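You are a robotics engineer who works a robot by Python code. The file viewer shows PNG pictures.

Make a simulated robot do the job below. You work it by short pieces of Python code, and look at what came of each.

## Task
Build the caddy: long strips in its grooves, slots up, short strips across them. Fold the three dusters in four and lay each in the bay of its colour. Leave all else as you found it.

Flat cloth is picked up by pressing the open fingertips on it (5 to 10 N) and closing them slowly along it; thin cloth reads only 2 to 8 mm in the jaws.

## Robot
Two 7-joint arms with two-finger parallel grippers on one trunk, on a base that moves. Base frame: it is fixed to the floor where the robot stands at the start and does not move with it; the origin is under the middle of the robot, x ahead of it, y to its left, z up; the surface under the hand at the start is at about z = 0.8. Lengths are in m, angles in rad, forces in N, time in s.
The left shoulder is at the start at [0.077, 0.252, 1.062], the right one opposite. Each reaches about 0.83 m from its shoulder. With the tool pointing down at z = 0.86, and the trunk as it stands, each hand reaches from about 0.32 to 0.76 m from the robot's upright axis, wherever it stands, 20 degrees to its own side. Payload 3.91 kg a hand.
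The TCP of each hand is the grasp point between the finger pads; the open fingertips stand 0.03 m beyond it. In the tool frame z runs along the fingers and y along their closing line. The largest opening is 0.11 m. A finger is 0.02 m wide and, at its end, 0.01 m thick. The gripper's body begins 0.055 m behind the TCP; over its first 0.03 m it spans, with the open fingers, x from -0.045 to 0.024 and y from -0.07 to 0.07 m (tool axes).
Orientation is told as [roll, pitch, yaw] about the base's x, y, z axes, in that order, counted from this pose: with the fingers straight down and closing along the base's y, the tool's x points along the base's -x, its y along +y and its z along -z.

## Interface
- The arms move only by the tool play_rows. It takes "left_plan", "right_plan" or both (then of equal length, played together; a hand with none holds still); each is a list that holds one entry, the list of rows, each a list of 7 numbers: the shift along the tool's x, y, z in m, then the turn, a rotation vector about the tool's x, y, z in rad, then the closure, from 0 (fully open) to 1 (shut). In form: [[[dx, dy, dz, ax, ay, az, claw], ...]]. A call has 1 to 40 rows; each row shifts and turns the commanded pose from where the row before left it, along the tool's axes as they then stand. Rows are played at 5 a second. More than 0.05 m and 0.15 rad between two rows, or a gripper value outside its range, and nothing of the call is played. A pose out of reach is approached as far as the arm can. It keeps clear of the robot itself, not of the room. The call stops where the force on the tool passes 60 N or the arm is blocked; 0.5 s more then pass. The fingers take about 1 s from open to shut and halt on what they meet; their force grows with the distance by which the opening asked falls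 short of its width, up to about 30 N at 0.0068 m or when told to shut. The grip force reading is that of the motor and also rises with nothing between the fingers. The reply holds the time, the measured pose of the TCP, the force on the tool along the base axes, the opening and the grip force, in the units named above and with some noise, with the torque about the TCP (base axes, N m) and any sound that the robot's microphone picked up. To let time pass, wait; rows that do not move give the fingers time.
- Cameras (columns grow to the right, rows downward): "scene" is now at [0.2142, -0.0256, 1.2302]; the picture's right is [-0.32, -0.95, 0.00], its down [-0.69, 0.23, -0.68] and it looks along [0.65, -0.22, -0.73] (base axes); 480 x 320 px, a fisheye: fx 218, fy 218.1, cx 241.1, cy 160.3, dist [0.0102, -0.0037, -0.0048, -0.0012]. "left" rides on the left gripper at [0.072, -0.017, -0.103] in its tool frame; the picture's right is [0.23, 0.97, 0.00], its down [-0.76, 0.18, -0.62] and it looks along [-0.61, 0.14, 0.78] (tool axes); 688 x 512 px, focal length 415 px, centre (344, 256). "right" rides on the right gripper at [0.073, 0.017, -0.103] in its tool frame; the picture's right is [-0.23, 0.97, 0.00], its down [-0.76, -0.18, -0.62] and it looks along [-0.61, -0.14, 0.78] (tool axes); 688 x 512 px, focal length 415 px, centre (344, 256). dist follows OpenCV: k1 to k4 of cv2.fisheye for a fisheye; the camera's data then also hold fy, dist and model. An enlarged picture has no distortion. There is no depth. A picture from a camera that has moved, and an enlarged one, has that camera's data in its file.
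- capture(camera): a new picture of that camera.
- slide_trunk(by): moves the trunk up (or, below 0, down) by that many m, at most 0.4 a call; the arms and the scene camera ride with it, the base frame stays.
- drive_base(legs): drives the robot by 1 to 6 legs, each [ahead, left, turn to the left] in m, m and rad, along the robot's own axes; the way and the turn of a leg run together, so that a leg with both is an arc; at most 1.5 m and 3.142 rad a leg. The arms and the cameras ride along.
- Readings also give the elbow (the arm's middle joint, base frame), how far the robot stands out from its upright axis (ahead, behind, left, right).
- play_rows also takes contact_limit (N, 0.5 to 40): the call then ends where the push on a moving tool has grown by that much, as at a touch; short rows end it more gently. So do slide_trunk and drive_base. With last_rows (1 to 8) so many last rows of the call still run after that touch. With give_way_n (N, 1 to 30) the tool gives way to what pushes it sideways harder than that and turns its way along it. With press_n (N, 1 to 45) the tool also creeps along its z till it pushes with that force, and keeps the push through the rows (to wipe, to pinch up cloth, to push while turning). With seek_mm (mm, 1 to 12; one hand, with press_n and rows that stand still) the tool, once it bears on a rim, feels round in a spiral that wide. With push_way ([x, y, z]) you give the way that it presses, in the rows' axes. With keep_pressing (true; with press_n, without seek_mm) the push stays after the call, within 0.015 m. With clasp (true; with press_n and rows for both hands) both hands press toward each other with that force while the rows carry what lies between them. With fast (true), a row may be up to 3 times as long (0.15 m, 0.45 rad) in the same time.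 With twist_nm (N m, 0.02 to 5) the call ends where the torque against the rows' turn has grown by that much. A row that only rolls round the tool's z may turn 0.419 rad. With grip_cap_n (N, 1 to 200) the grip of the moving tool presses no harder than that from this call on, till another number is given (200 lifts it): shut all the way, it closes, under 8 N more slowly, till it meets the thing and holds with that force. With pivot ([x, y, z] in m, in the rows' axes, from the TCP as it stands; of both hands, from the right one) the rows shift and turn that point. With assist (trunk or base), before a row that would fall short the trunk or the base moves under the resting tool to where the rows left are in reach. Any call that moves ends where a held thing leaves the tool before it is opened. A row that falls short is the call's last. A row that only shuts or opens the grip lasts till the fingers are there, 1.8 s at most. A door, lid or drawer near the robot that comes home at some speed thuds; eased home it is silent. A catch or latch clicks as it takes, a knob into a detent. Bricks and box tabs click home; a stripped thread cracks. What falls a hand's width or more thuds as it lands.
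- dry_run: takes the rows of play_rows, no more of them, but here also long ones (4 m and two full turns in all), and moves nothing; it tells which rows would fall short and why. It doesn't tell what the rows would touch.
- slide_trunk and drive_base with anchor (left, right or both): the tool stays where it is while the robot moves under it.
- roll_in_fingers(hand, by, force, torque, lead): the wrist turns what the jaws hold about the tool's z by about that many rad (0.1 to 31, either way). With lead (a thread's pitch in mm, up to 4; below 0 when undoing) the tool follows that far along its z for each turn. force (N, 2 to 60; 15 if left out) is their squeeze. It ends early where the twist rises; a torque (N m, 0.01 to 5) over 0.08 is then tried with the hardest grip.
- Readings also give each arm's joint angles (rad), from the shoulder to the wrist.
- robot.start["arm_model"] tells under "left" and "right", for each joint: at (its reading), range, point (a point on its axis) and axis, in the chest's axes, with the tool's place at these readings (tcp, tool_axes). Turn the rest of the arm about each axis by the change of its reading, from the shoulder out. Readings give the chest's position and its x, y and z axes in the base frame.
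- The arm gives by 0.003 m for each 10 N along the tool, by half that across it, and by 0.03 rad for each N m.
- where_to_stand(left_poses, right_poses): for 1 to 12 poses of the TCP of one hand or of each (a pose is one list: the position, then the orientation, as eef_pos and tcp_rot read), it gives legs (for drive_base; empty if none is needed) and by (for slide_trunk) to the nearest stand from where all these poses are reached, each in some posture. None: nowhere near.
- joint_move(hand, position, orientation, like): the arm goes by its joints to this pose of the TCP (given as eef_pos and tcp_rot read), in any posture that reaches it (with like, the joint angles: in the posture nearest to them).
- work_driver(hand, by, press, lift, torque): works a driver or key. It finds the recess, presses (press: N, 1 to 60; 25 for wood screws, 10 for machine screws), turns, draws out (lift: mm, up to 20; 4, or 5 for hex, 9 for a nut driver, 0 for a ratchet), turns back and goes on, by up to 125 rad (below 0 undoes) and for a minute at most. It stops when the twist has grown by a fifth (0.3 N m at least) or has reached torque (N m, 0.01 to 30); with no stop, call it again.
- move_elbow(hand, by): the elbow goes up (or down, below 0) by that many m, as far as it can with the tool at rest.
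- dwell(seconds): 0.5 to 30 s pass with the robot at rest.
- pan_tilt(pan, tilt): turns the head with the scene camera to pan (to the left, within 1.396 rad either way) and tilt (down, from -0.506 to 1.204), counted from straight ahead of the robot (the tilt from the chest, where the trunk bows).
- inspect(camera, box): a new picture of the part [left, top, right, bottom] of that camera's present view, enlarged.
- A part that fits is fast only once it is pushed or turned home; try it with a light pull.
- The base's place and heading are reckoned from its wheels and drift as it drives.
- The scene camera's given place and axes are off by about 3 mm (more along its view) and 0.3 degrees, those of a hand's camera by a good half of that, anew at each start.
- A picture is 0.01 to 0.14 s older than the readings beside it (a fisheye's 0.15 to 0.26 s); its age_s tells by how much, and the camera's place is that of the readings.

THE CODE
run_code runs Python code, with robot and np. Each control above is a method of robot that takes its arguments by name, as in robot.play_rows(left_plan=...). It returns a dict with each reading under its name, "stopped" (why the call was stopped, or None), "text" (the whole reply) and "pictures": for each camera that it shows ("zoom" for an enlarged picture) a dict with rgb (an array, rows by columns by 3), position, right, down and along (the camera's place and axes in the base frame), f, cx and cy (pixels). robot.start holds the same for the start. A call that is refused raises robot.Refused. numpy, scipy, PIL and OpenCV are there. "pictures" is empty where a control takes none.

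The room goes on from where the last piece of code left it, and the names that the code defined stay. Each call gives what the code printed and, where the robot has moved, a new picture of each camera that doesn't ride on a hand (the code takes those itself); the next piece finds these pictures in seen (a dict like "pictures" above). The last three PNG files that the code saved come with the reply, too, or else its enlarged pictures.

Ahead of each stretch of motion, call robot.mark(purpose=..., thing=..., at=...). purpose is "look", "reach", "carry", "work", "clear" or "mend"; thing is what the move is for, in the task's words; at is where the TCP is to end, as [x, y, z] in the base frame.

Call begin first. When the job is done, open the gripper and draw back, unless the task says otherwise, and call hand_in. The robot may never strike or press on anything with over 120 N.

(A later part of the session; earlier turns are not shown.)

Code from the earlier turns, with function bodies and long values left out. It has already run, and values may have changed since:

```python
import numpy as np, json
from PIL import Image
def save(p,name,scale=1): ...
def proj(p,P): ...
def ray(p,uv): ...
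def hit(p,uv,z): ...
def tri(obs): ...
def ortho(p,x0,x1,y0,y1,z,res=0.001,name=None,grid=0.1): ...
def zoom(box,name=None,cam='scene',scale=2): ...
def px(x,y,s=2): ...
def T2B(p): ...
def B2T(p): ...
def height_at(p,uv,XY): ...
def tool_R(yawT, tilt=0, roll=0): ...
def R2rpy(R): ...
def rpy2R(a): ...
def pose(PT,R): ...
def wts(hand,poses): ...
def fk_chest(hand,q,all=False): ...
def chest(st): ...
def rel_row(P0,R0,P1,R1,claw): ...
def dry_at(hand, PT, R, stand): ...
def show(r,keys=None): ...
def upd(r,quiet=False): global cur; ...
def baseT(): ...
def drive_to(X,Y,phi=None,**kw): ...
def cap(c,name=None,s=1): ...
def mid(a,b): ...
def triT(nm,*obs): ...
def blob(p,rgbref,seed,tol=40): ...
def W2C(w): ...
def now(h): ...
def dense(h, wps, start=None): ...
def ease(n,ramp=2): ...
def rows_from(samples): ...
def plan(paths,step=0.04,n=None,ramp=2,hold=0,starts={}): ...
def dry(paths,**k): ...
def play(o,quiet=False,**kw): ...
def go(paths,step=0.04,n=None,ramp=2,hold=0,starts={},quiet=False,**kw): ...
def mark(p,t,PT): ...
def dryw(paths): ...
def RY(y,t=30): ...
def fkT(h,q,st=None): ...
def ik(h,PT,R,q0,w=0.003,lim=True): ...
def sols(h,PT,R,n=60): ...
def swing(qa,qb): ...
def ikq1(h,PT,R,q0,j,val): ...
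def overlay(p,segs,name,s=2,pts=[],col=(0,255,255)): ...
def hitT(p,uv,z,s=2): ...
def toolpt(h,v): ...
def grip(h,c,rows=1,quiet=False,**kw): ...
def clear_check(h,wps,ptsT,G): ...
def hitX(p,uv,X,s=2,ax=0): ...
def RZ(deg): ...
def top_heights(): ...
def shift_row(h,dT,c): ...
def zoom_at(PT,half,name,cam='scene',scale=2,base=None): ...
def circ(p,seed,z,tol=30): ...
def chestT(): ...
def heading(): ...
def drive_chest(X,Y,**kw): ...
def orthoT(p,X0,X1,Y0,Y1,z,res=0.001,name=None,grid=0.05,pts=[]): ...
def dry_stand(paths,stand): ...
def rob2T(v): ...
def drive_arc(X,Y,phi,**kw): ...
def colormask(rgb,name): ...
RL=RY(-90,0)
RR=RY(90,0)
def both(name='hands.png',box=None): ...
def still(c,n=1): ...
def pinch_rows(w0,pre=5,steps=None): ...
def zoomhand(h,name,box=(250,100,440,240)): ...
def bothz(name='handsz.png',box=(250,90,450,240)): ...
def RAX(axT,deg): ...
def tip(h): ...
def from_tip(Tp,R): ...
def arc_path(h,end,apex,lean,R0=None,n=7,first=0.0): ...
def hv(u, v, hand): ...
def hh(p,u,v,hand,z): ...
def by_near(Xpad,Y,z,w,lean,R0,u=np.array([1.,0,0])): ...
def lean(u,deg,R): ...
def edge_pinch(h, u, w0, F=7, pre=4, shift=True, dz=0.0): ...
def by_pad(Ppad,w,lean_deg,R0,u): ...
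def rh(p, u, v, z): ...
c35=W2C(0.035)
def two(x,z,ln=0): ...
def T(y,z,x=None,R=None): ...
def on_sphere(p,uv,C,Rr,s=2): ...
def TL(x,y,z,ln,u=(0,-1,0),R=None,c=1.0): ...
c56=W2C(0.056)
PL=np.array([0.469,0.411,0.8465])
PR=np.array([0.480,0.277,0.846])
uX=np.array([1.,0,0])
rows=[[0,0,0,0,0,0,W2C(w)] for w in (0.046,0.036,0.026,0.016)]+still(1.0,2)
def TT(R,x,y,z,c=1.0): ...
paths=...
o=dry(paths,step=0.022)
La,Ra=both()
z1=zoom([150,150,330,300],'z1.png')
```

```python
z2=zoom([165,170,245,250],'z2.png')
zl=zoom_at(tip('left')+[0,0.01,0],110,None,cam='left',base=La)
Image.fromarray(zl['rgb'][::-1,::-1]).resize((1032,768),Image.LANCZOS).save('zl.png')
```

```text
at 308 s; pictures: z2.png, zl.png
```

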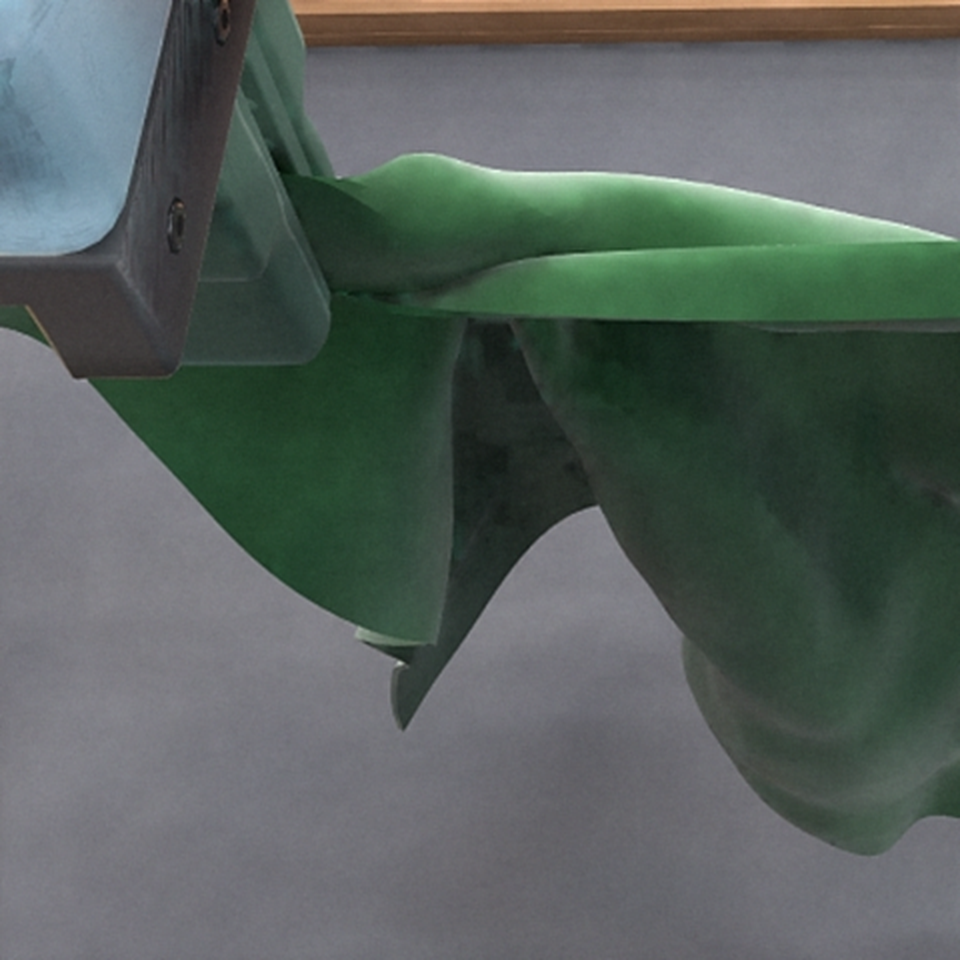

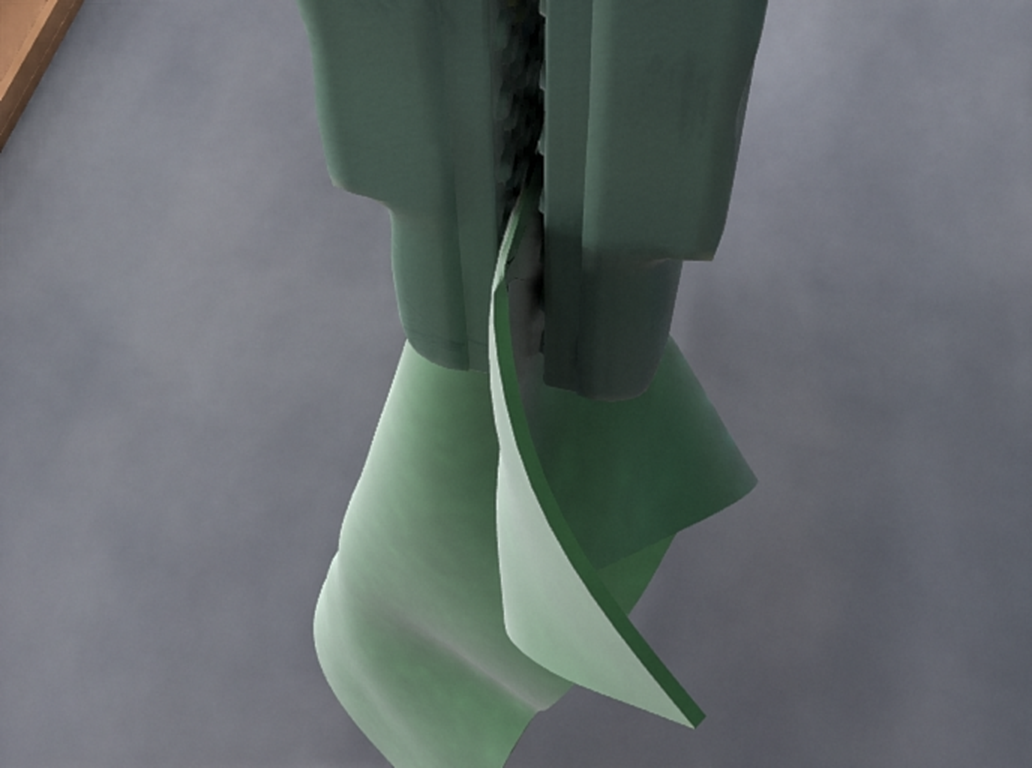

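```python
triT('Btip',(La,hv(587,413,'left')),(z1,px(45,305)))
P,R=now('left')
mark('work','green duster',P+[0,0.025,0])
rows=still(1.0,2)+[shift_row('left',[0,0.005,0],1.0) for _ in range(4)]+still(1.0,2)
play({'left':rows},grip_cap_n=3)
La,Ra=both()
z1=zoom([150,150,330,300],'z1.png')
```

```text
Btip [0.48   0.5737 1.1014] [array([8.1, 9.6]), array([-4.,  4.])]
t 309.8 stopped None
left T [0.5006 0.552  1.1053] rpy [0.003, 0.0, -2.389] F [-3.9, -3.4, -0.5] Tq [-0.07, 0.05, -0.01] w 0.0028 g 3.5 q [2.176, 0.553, -1.29, 2.264, 1.939, -1.752, 0.187] elb [0.529 0.852 1.229]
right T [0.5006 0.3626 1.1028] rpy [-0.002, -0.004, 0.755] F [4.0, 3.4, 0.6] Tq [0.12, -0.08, 0.0] w 0.0026 g 9.6 q [2.161, 0.499, -1.286, 2.243, 1.922, -1.754, 0.232] elb [0.541 0.063 1.226]
base T [0.1825 0.4487] phi 0.36 chest [0.4782, 0.1465, 1.1733] trunk [-0.426, 0.088] out [0.43, 0.28, 0.47, 0.45]
   left_mean force : [-3.91, -3.42, -0.5]
   right_mean force : [3.96, 3.43, 0.49]
   left joints allow a turn about the tool's z of : [3.142, -3.142]
at 311 s; pictures: scene, hands.png, z1.png
```

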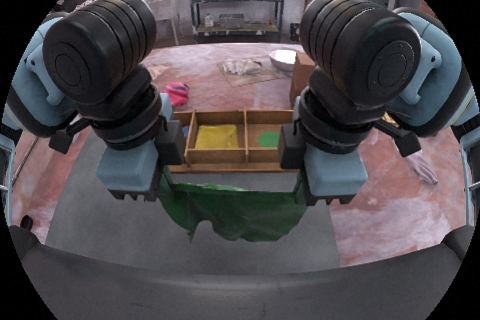

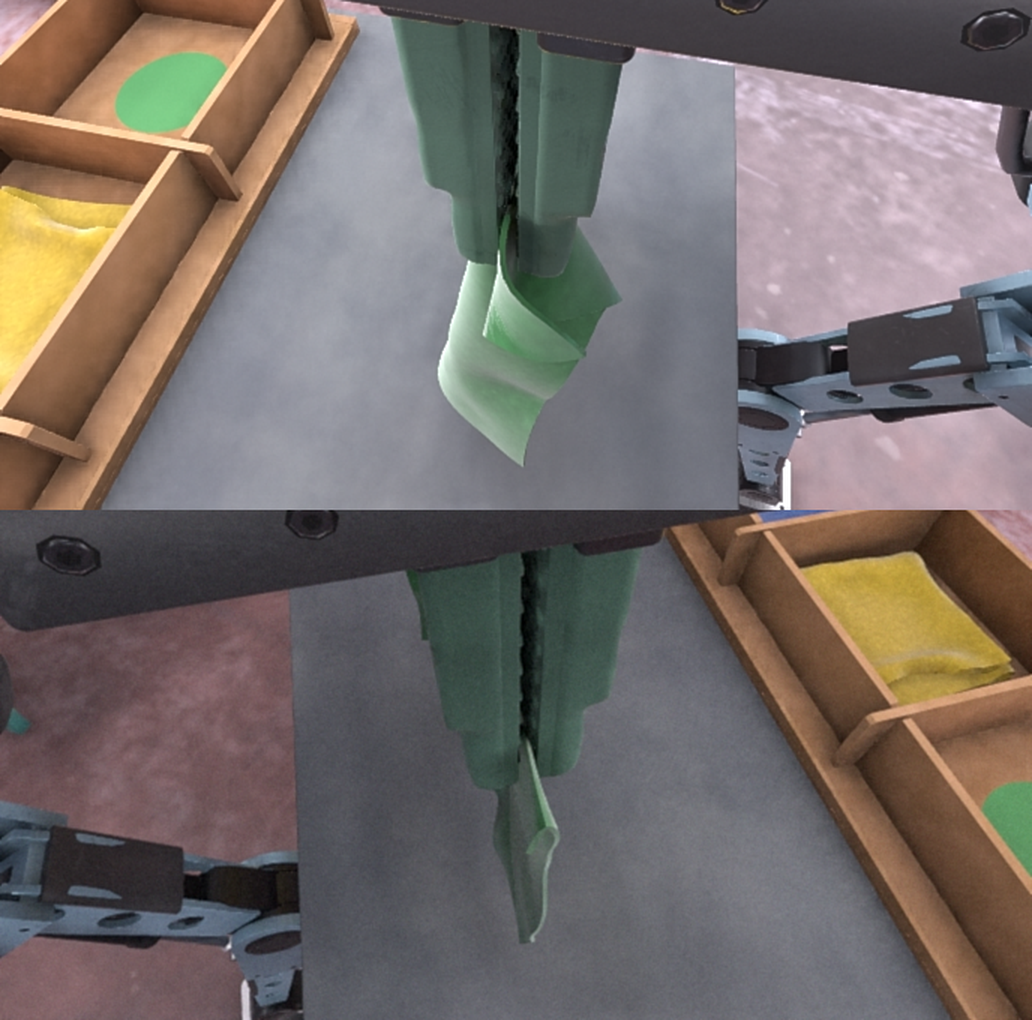

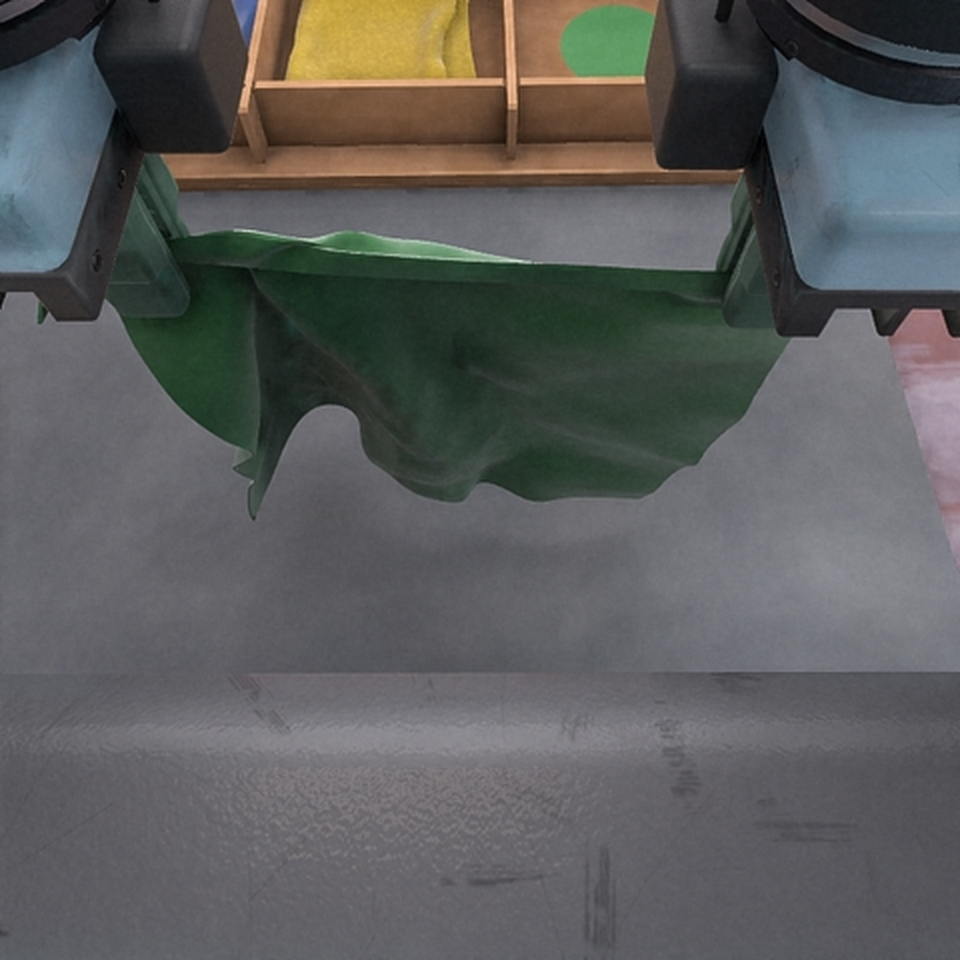

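```python
triT('Btip',(La,hv(585,352,'left')),(z1,px(40,322)))
triT('A',(La,hv(621,299,'left')),(z1,px(253,519)))
triT('A2',(La,hv(523,466,'left')),(z1,px(253,519)))
print(tip('left'),tip('right'))
z2=zoom([150,165,240,255],'z2.png')
zl=zoom_at(tip('left')+[0,0.01,0],110,None,cam='left',base=La)
Image.fromarray(zl['rgb'][::-1,::-1]).resize((1032,768),Image.LANCZOS).save('zl.png')
```

```text
Btip [0.4819 0.5803 1.0879] [array([6.3, 6.3]), array([-3. ,  3.6])]
A [0.462  0.5293 0.9923] [array([-8.6, -7.1]), array([ 4.6, -7.7])]
A2 [0.4944 0.5641 0.8586] [array([0.1, 0.2]), array([-0.1,  0.2])]
[0.5007 0.552  1.0753] [0.5006 0.3627 1.0728]
at 313 s; pictures: z2.png, zl.png
```

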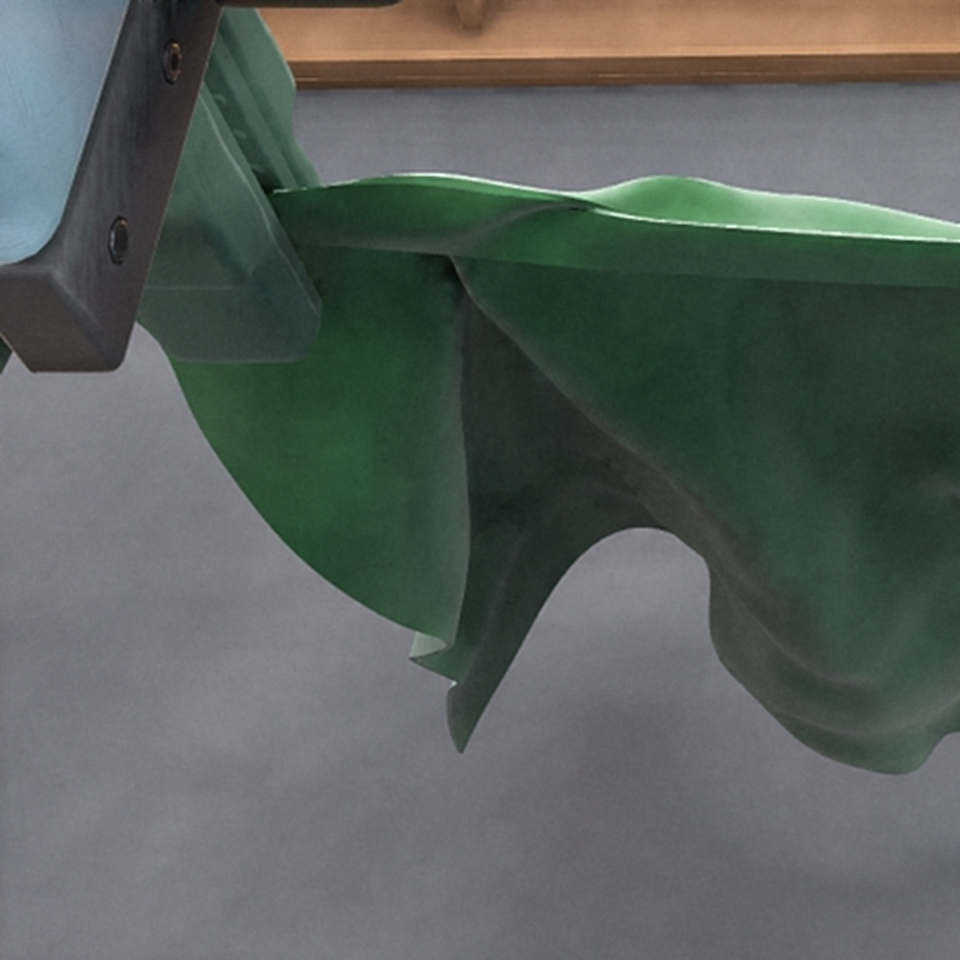

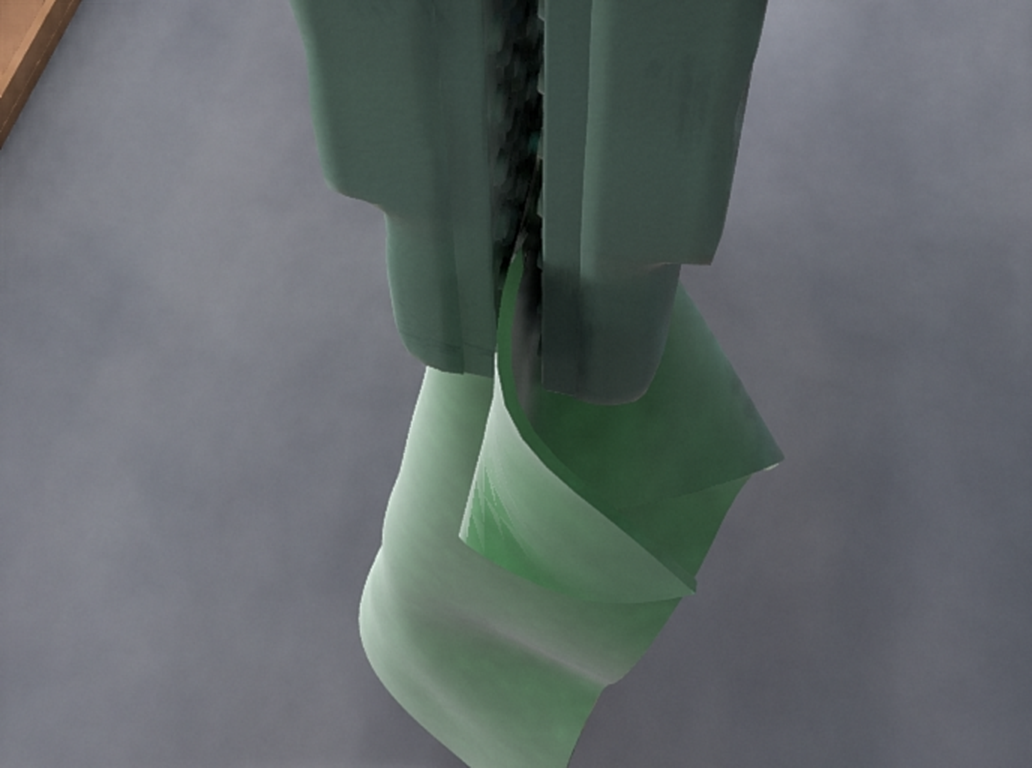

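```python
YL,YR=0.5505,0.3635
def two(x,z,ln=0,u=(1,0,0),dl=(0,0,0),dr=(0,0,0)):
    out={}
    for h,Y,R,dd in (('left',YL,RL,dl),('right',YR,RR,dr)):
        Rr=lean(np.array(u,float),ln,R); out[h]=(from_tip(np.array([x,Y,z])+dd,Rr),Rr,1.0)
    return out
pts=[(0.478,1.066),(0.467,1.047),(0.505,1.035),(0.55,1.025),(0.595,1.009),(0.645,0.987),(0.69,0.957),(0.72,0.922)]
paths={h:[two(*p)[h] for p in pts] for h in ('left','right')}
o=dry(paths,step=0.017)
```

```text
rows 24
every row is in reach
at 313 s; pictures: scene
```

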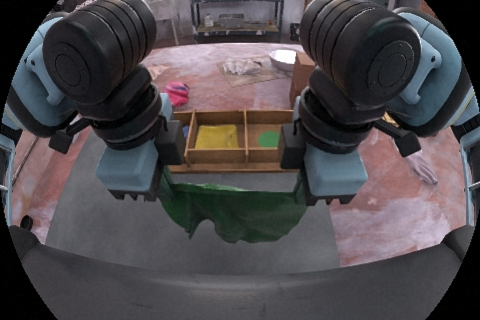

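```python
mark('work','green duster',paths['right'][-1][0])
play(o)
La,Ra=both()
z1=zoom([170,140,310,275],'z1.png')
```

```text
t 318.6 stopped None
left T [0.7193 0.5518 0.9529] rpy [-0.001, 0.004, -2.382] F [-2.6, -2.1, -0.2] Tq [-0.06, 0.02, 0.0] w 0.0028 g 3.6 q [1.911, 0.424, -1.525, 1.529, 1.499, -1.585, -0.469] elb [0.553 0.812 1.142]
right T [0.7201 0.363  0.9527] rpy [0.0, -0.002, 0.755] F [2.7, 2.0, 0.3] Tq [0.09, -0.03, 0.01] w 0.0026 g 10.5 q [1.908, 0.391, -1.52, 1.51, 1.494, -1.585, -0.447] elb [0.559 0.099 1.14 ]
base T [0.1825 0.4487] phi 0.36 chest [0.4782, 0.1465, 1.1732] trunk [-0.426, 0.088] out [0.59, 0.28, 0.43, 0.42]
   left joints allow a turn about the tool's z of : [2.443, -3.491]
   right joints allow a turn about the tool's z of : [3.491, -2.443]
at 319 s; pictures: scene, hands.png, z1.png
```

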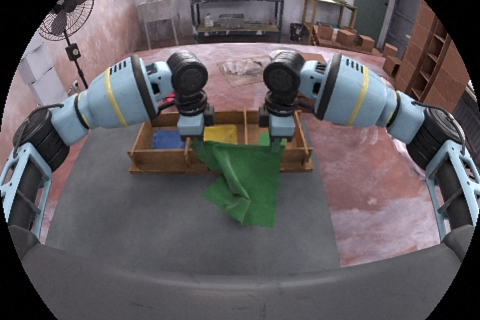

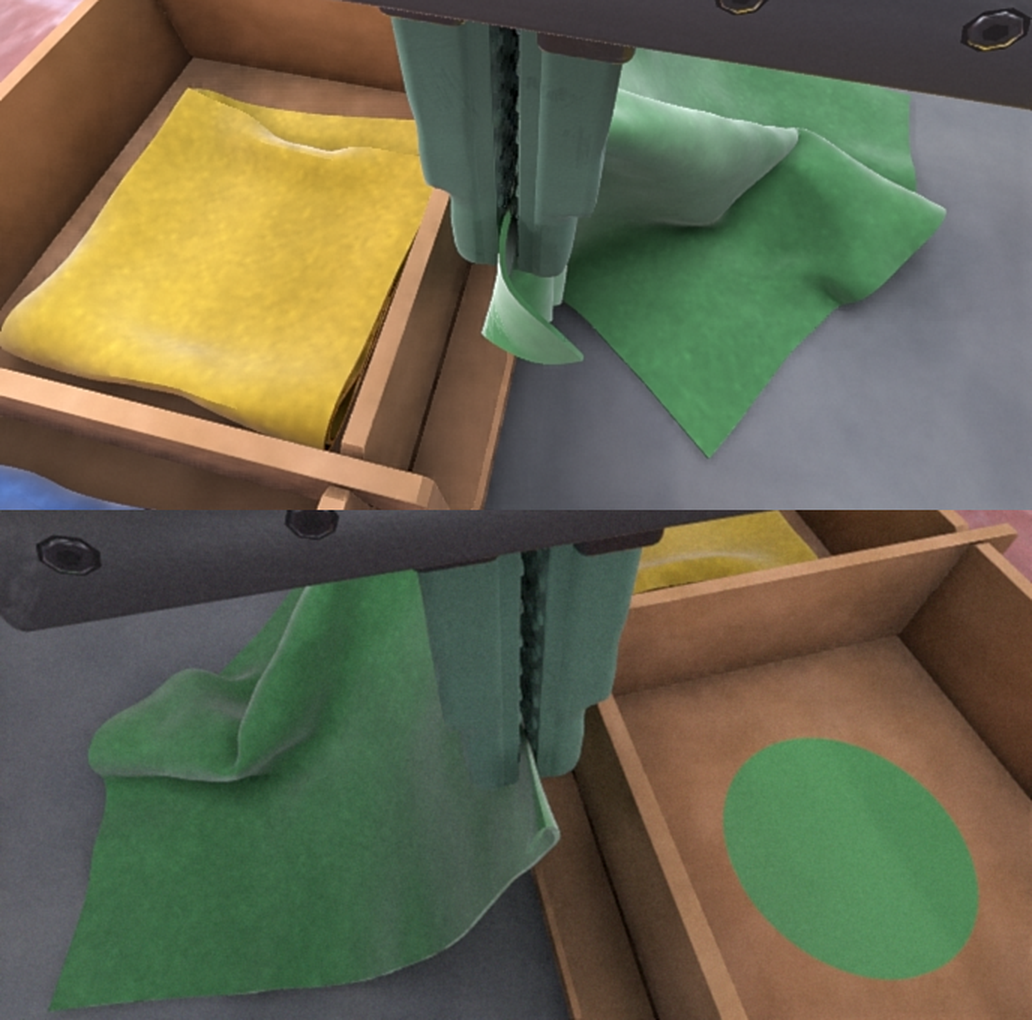

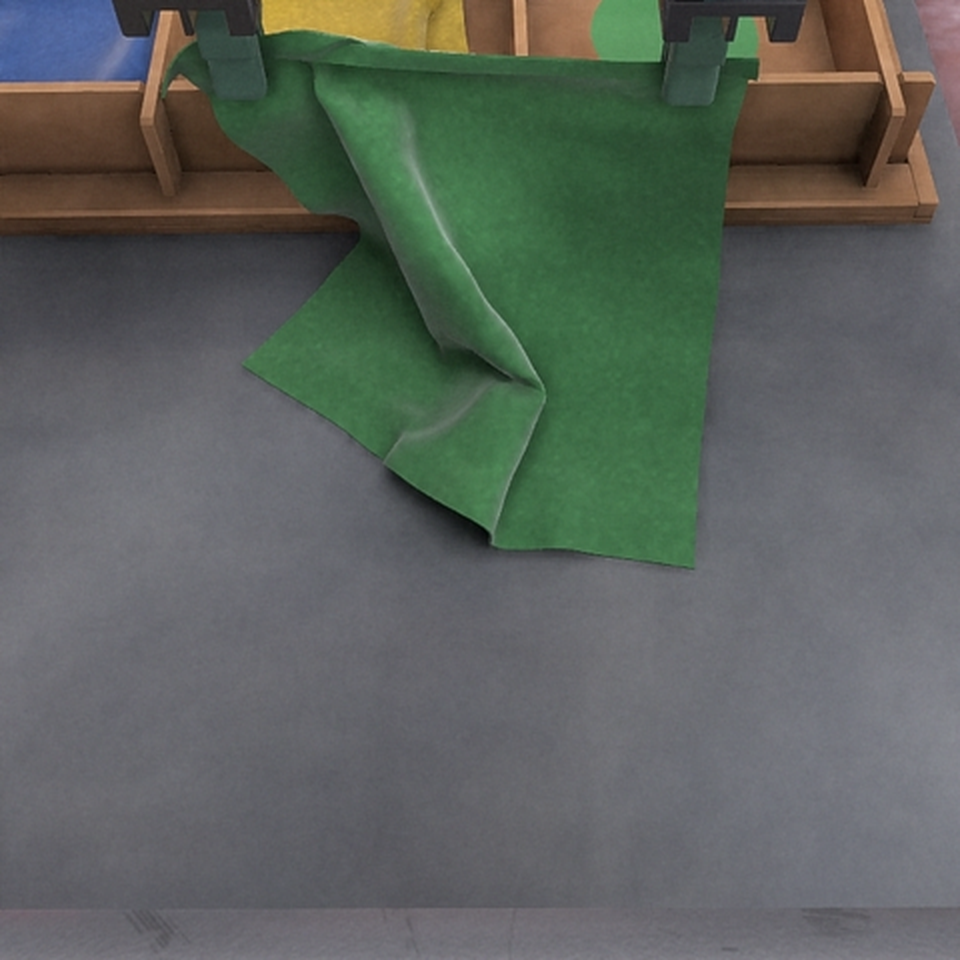

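```python
A=hh(La,709,458,'left',0.809); A1=hh(La,820,326,'left',0.809); A2=hh(La,575,308,'left',0.809); Dp=hh(Ra,49,1009,'right',0.809)
print(A,A1,A2,Dp,hh(Ra,103,800,'right',0.809),hh(Ra,300,990,'right',0.809))
YL,YR=0.549,0.365
pts=[(0.712,0.885),(0.695,0.85),(0.68,0.828)]
paths={h:[two(*p)[h] for p in pts] for h in ('left','right')}
mark('mend','green duster',paths['right'][-1][0])
go(paths,step=0.018,quiet=True)
play({h:[shift_row(h,[0,0,0],W2C(0.02)),shift_row(h,[0,0,0.003],c35),shift_row(h,[0,0,0.008],c35)] for h in ('left','right')},grip_cap_n=200,quiet=True)
RLa=RY(-124,0)
paths={'left':[([0.678,0.55,0.915],RL,c35),([0.615,0.545,0.915],RLa,c35)],'right':[([0.678,0.364,0.915],RR,c35),([0.56,0.352,0.915],RR,c35)]}
mark('reach','green duster',[0.555,0.355,0.84])
o=dry(paths,step=0.025); play(o)
La,Ra=both()
z1=zoom([170,140,310,275],'z1.png')
```

```text
[0.6452 0.5643 0.809 ] [0.6033 0.5052 0.809 ] [0.7013 0.5205 0.809 ] [0.554  0.3603 0.809 ] [0.559  0.4368 0.809 ] [0.6379 0.3464 0.809 ]
rows 11
every row is in reach
t 325.3 stopped None
left T [0.6146 0.5461 0.915 ] rpy [0.007, -0.002, -2.986] F [0.5, 0.3, 0.1] Tq [-0.03, 0.07, -0.01] w 0.0348 g 0.1 q [1.852, 0.534, -1.597, 1.95, 1.422, -1.52, -0.756] elb [0.537 0.845 1.123]
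right T [0.5603 0.3522 0.9152] rpy [-0.002, 0.004, 0.754] F [0.0, -0.5, 0.0] Tq [0.06, 0.01, 0.01] w 0.0346 g 0.0 q [1.812, 0.564, -1.58, 2.142, 1.388, -1.569, 0.016] elb [0.535 0.045 1.112]
base T [0.1825 0.4487] phi 0.36 chest [0.4783, 0.1463, 1.1731] trunk [-0.426, 0.088] out [0.49, 0.28, 0.46, 0.46]
   left joints allow a turn about the tool's z of : [2.269, -3.84]
   right joints allow a turn about the tool's z of : [3.142, -2.967]
at 325 s; pictures: scene, hands.png, z1.png
```

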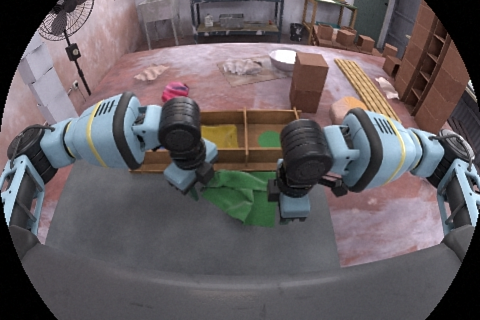

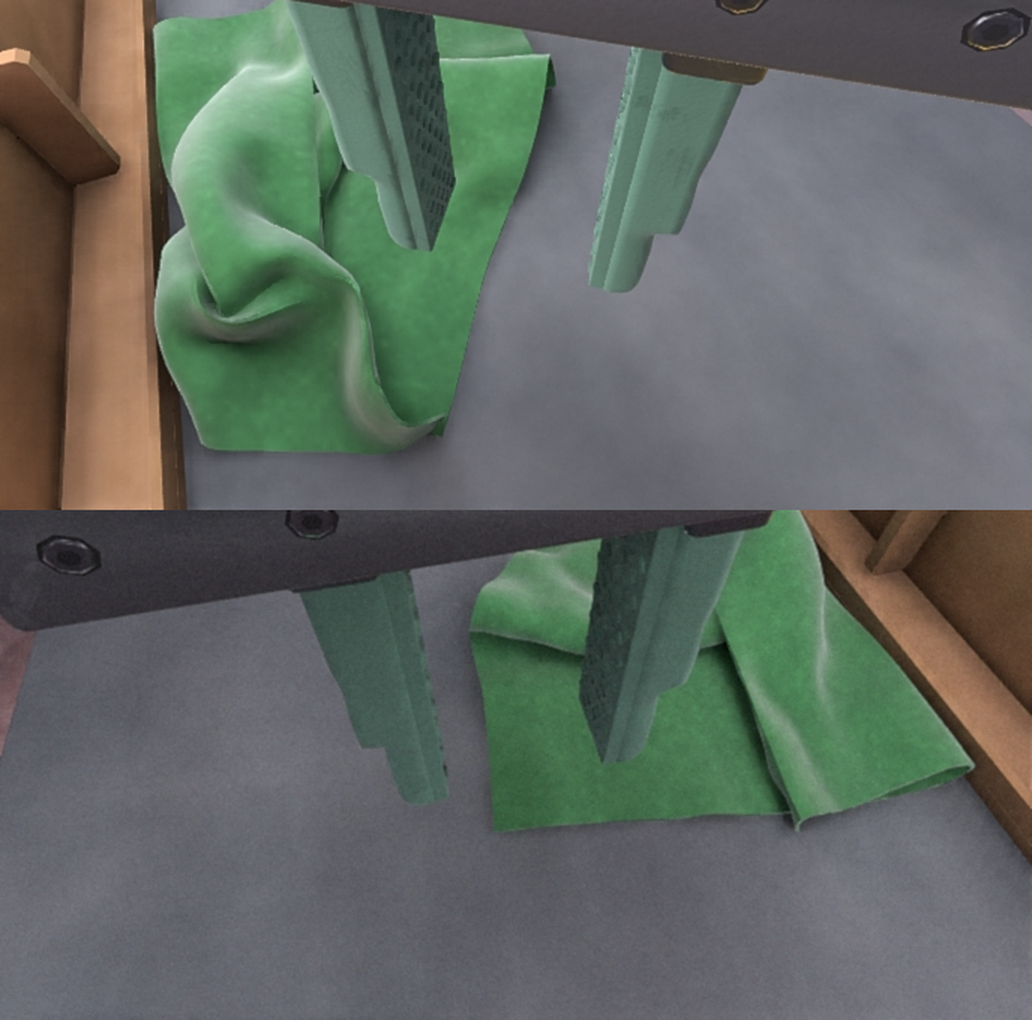

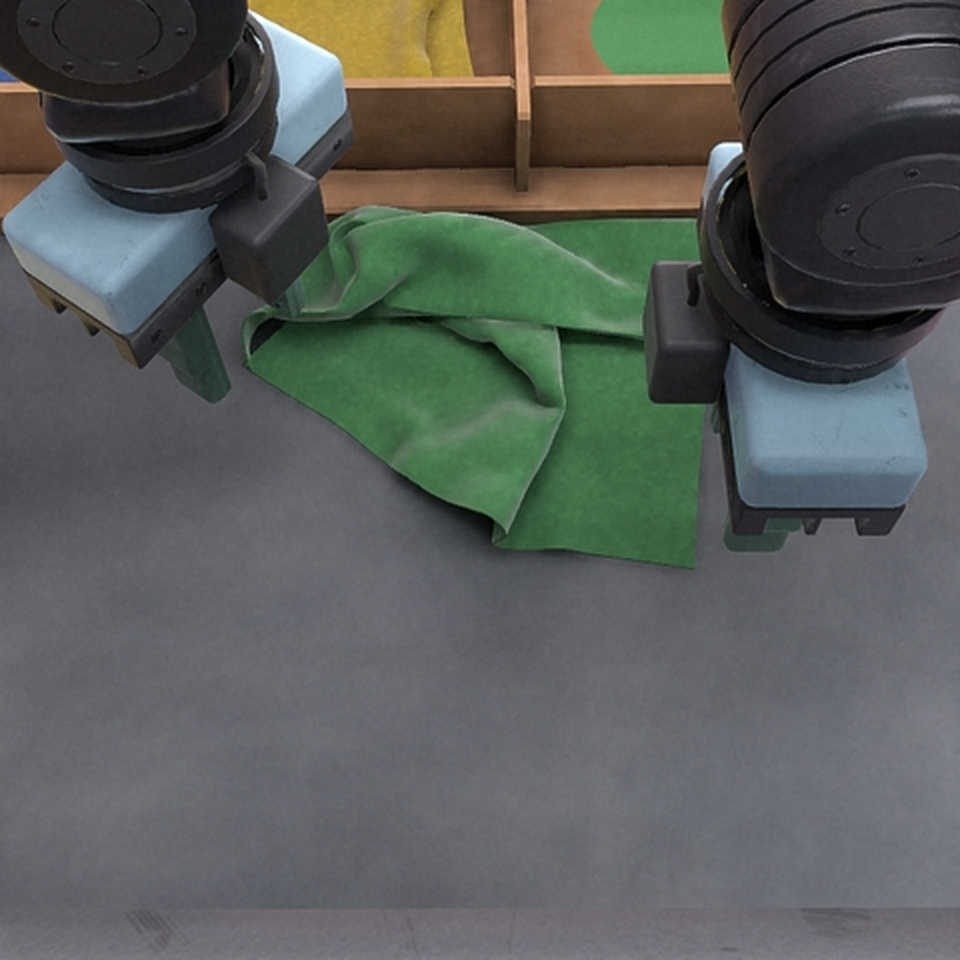

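```python
A=hh(La,444,436,'left',0.809); A1=hh(La,490,258,'left',0.809); A0=hh(La,463,350,'left',0.809)
print('A',A,A0,A1)
for uv in [(355,290),(372,360),(385,395),(410,420)]:
    print('B hem',hh(La,*uv,'left',0.815).round(4),hh(La,*uv,'left',0.825).round(4))
Dp=hh(Ra,496,830,'right',0.809); D1=hh(Ra,483,700,'right',0.809); D2=hh(Ra,650,822,'right',0.809)
print('D',Dp,D1,D2)
zl=zoom_at(A+[0,-0.02,0],70,None,cam='left',base=La)
Image.fromarray(zl['rgb'][::-1,::-1]).resize((1032,768),Image.LANCZOS).save('zl.png')
z2=zoom([195,168,245,218],'z2.png')
```

```text
A [0.6466 0.5649 0.809 ] [0.6328 0.542  0.809 ] [0.6129 0.5136 0.809 ]
B hem [0.6614 0.5107 0.815 ] [0.6604 0.5158 0.825 ]
B hem [0.6614 0.5364 0.815 ] [0.6604 0.5402 0.825 ]
B hem [0.6601 0.5484 0.815 ] [0.6592 0.5517 0.825 ]
B hem [0.6548 0.5583 0.815 ] [0.6541 0.5611 0.825 ]
D [0.5545 0.3608 0.809 ] [0.5607 0.4135 0.809 ] [0.6072 0.3513 0.809 ]
at 325 s; pictures: zl.png, z2.png
```

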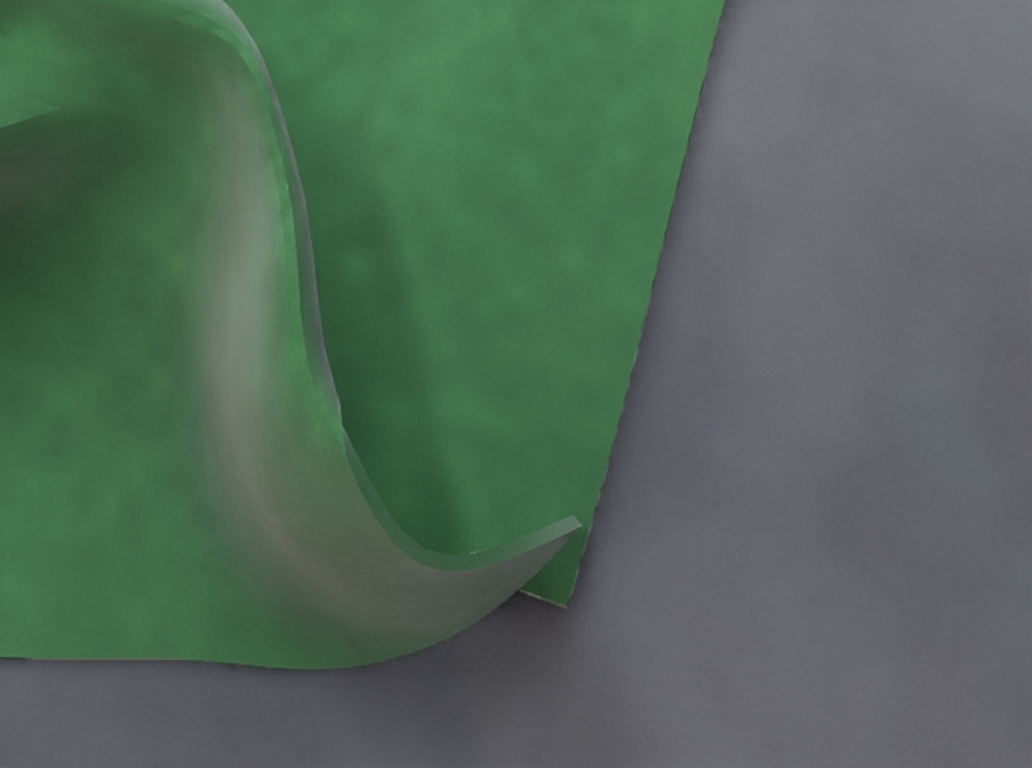

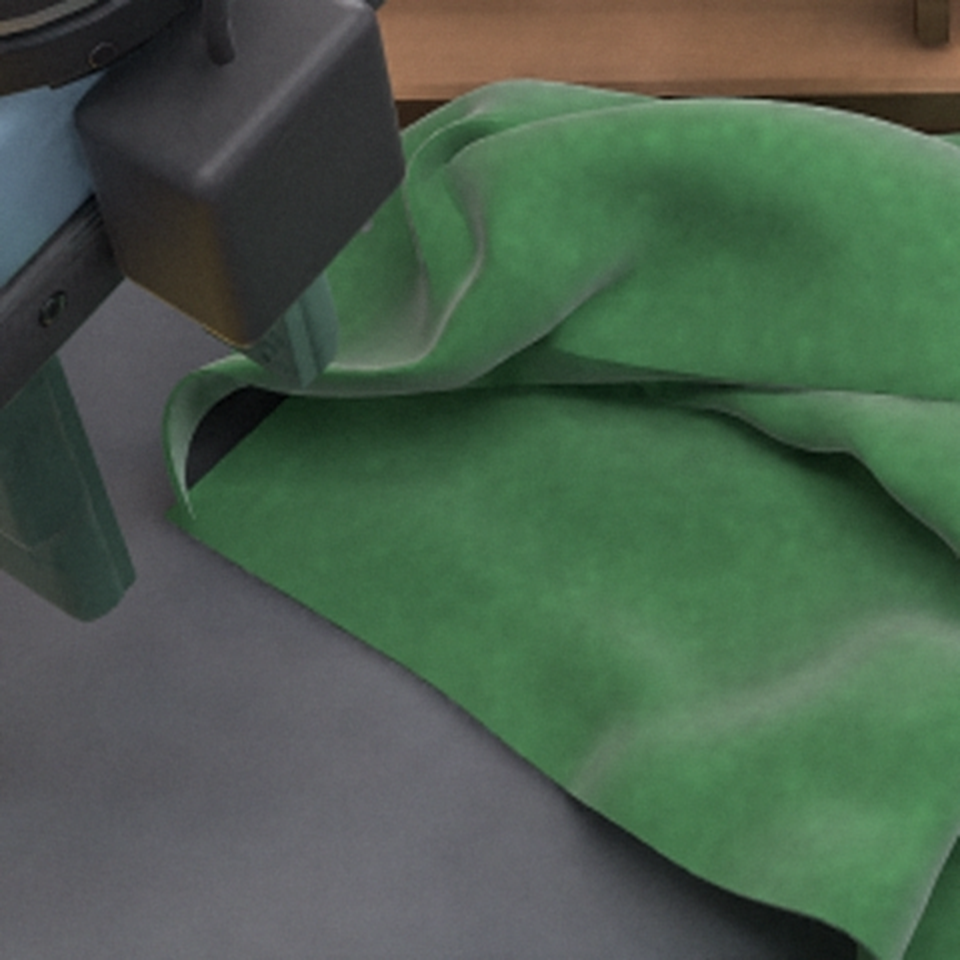

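```python
e1=np.array([0.84,-0.545,0]); e2=np.array([-0.545,-0.84,0]); RLa=RY(-123,0); RRa=RY(82,0); c32=W2C(0.032)
PL=A+0.022*e2+0.022*e1; PL[2]=0.8435
PR=Dp+0.02*np.array([0.117,0.993,0])+0.022*np.array([0.985,-0.17,0]); PR[2]=0.8435
paths={'left':[(PL-0.034*e1+[0,0,0.035],RLa,c32),(PL-0.034*e1+[0,0,0.004],RLa,c32),(PL-0.025*e1,RLa,c32),(PL,RLa,c32)],
       'right':[(PR+[0,0,0.04],RRa,c32),(PR,RRa,c32)]}
o=dry(paths,step=0.014)
mark('reach','green duster',PR)
play(o)
La,Ra=both()
```

```text
rows 10
every row is in reach
t 327.6 stopped None
left T [0.6532 0.5344 0.8437] rpy [-0.005, -0.002, -2.96] F [0.1, 0.8, -0.2] Tq [-0.11, 0.02, -0.01] w 0.0318 g 0.1 q [1.761, 0.44, -1.669, 1.709, 1.339, -1.412, -0.853] elb [0.544 0.817 1.09 ]
right T [0.5782 0.3782 0.8439] rpy [0.002, 0.002, 0.616] F [0.3, -0.4, 0.1] Tq [0.05, 0.04, 0.01] w 0.0316 g 0.0 q [1.702, 0.466, -1.66, 1.969, 1.248, -1.475, 0.105] elb [0.539 0.074 1.073]
base T [0.1825 0.4487] phi 0.36 chest [0.4784, 0.1463, 1.1725] trunk [-0.426, 0.088] out [0.53, 0.28, 0.43, 0.43]
   left joints allow a turn about the tool's z of : [2.094, -4.189]
   right joints allow a turn about the tool's z of : [3.142, -3.142]
at 328 s; pictures: scene, hands.png
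```

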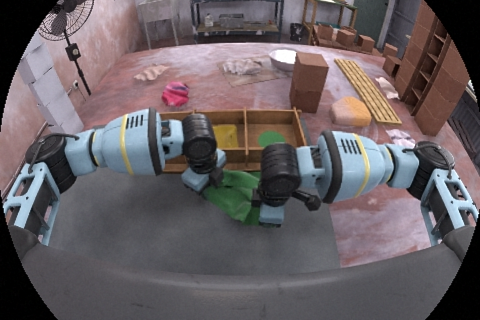

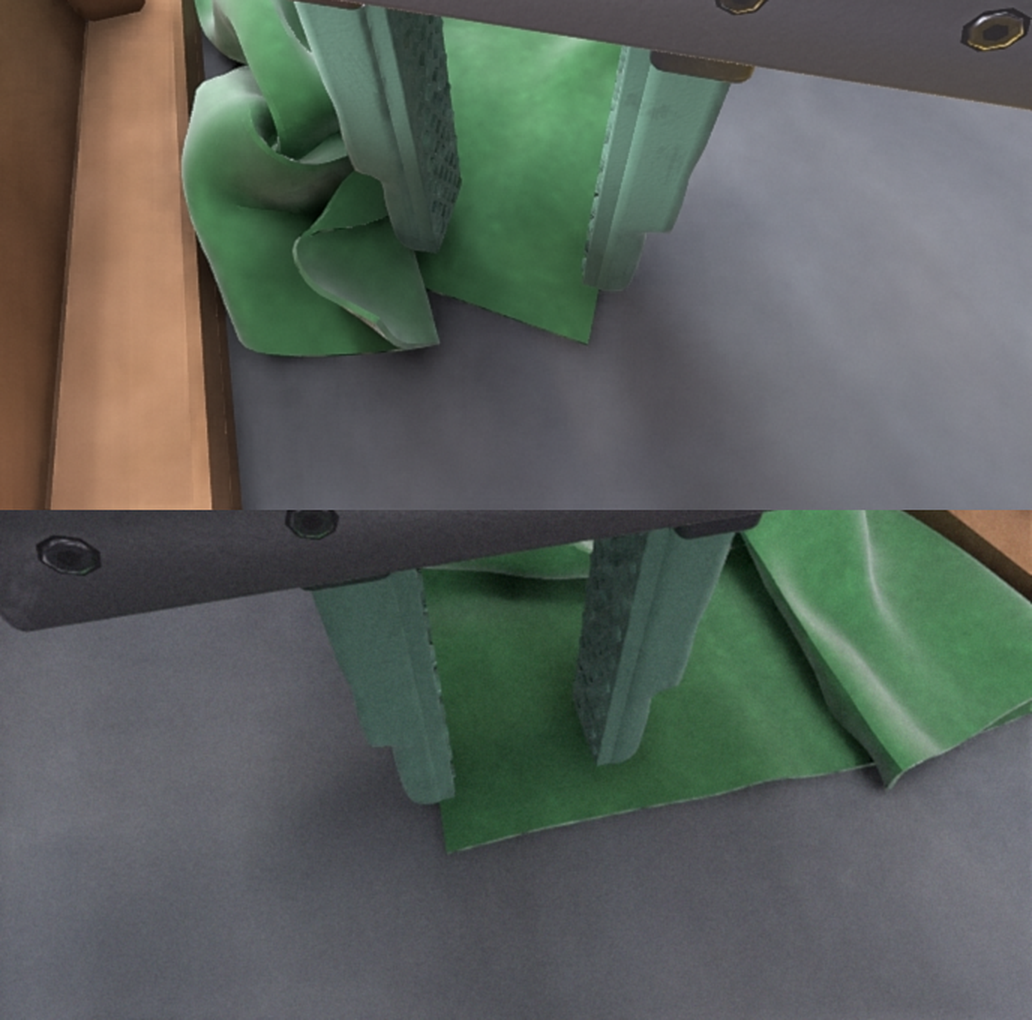

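```python
play({h:[shift_row(h,np.array(e)*0.002+[0,0,-0.002],c32)]+pinch_rows(0.032,3) for h,e in (('left',e1),('right',[1.,0,0]))},press_n=7)
La,Ra=both()
```

```text
t 330.0 stopped stopped in row 6 (right hand): the held thing left the tool; the commanded pose is now the measured one
left T [0.6557 0.5318 0.8386] rpy [0.003, 0.006, -2.962] F [0.5, 0.2, 0.8] Tq [-0.08, 0.02, 0.0] w 0.019 g 0.5 q [1.752, 0.431, -1.67, 1.696, 1.321, -1.403, -0.853] elb [0.544 0.814 1.087]
right T [0.5799 0.3783 0.8391] rpy [0.002, 0.0, 0.615] F [-0.1, -0.3, 0.8] Tq [0.05, -0.01, 0.01] w 0.0187 g 0.7 q [1.693, 0.464, -1.662, 1.957, 1.239, -1.468, 0.098] elb [0.538 0.075 1.07 ]
base T [0.1825 0.4487] phi 0.36 chest [0.4783, 0.1464, 1.1723] trunk [-0.425, 0.089] out [0.54, 0.28, 0.43, 0.43]
   left_mean force : [0.91, 0.81, 6.49]
   right_mean force : [-0.68, -0.23, 6.53]
   left joints allow a turn about the tool's z of : [2.094, -4.189]
   right joints allow a turn about the tool's z of : [3.142, -3.142]
   stopped in row 6 (right hand) : the held thing left the tool; the commanded pose is now the measured one
at 330 s; pictures: scene, hands.png
```

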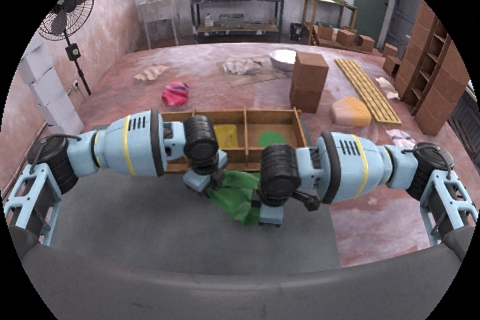

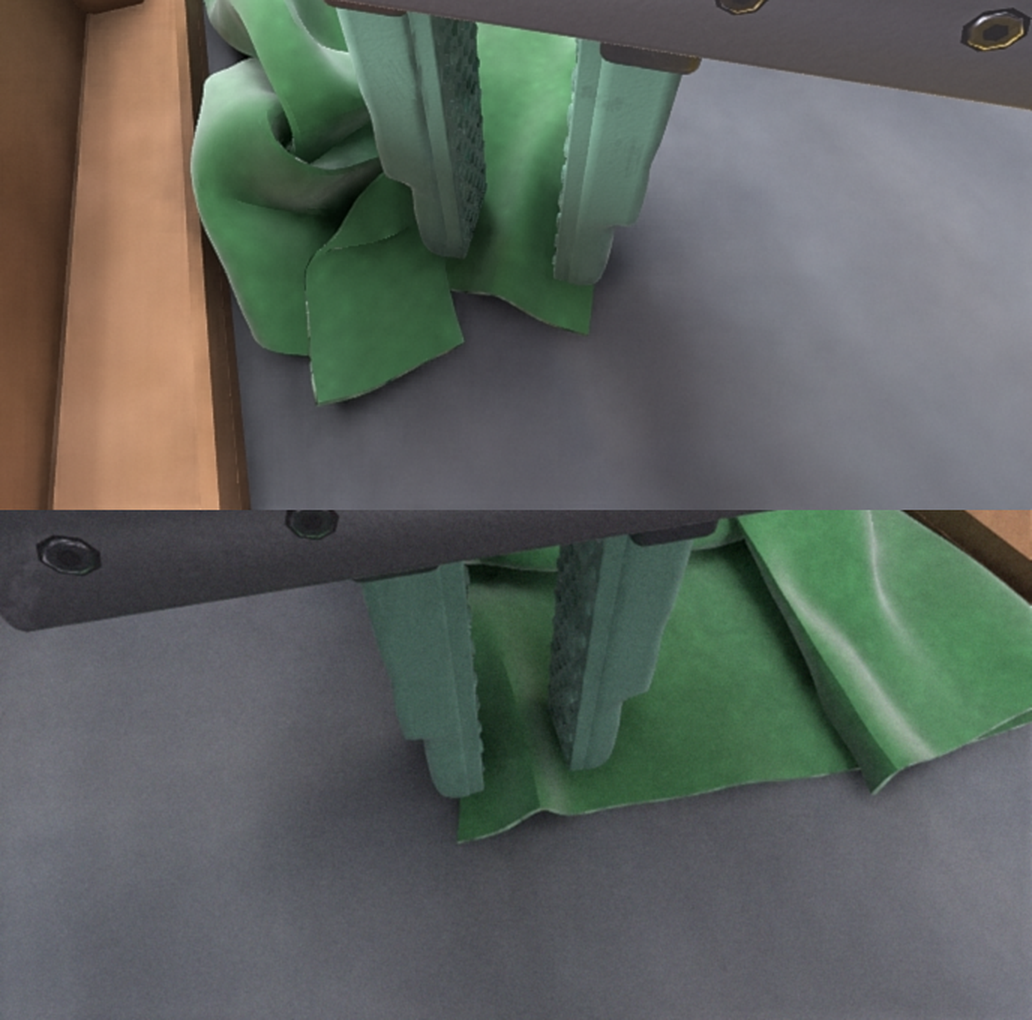

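```python
c19=W2C(0.019)
play({h:still(c19,3)+[[0,0,0,0,0,0,W2C(0.0135)]]+still(1.0,2) for h in ('left','right')},press_n=7)
La,Ra=both()
```

```text
t 332.3 stopped None
left T [0.6566 0.5309 0.838 ] rpy [0.009, 0.004, -2.964] F [1.1, -1.9, 5.7] Tq [-0.18, -0.04, -0.03] w 0.0022 g 30.4 q [1.749, 0.429, -1.669, 1.691, 1.318, -1.4, -0.859] elb [0.544 0.814 1.086]
right T [0.5805 0.3786 0.8388] rpy [0.002, -0.002, 0.616] F [0.6, 0.0, 8.0] Tq [0.03, 0.03, 0.02] w 0.0022 g 30.0 q [1.691, 0.464, -1.66, 1.953, 1.239, -1.466, 0.093] elb [0.539 0.076 1.07 ]
base T [0.1825 0.4487] phi 0.36 chest [0.478, 0.1467, 1.1725] trunk [-0.425, 0.089] out [0.54, 0.28, 0.43, 0.43]
   left_mean force : [0.92, -0.78, 6.43]
   right_mean force : [-0.35, -0.32, 6.69]
   left joints allow a turn about the tool's z of : [2.094, -4.189]
   right joints allow a turn about the tool's z of : [3.142, -3.142]
at 332 s; pictures: scene, hands.png
```

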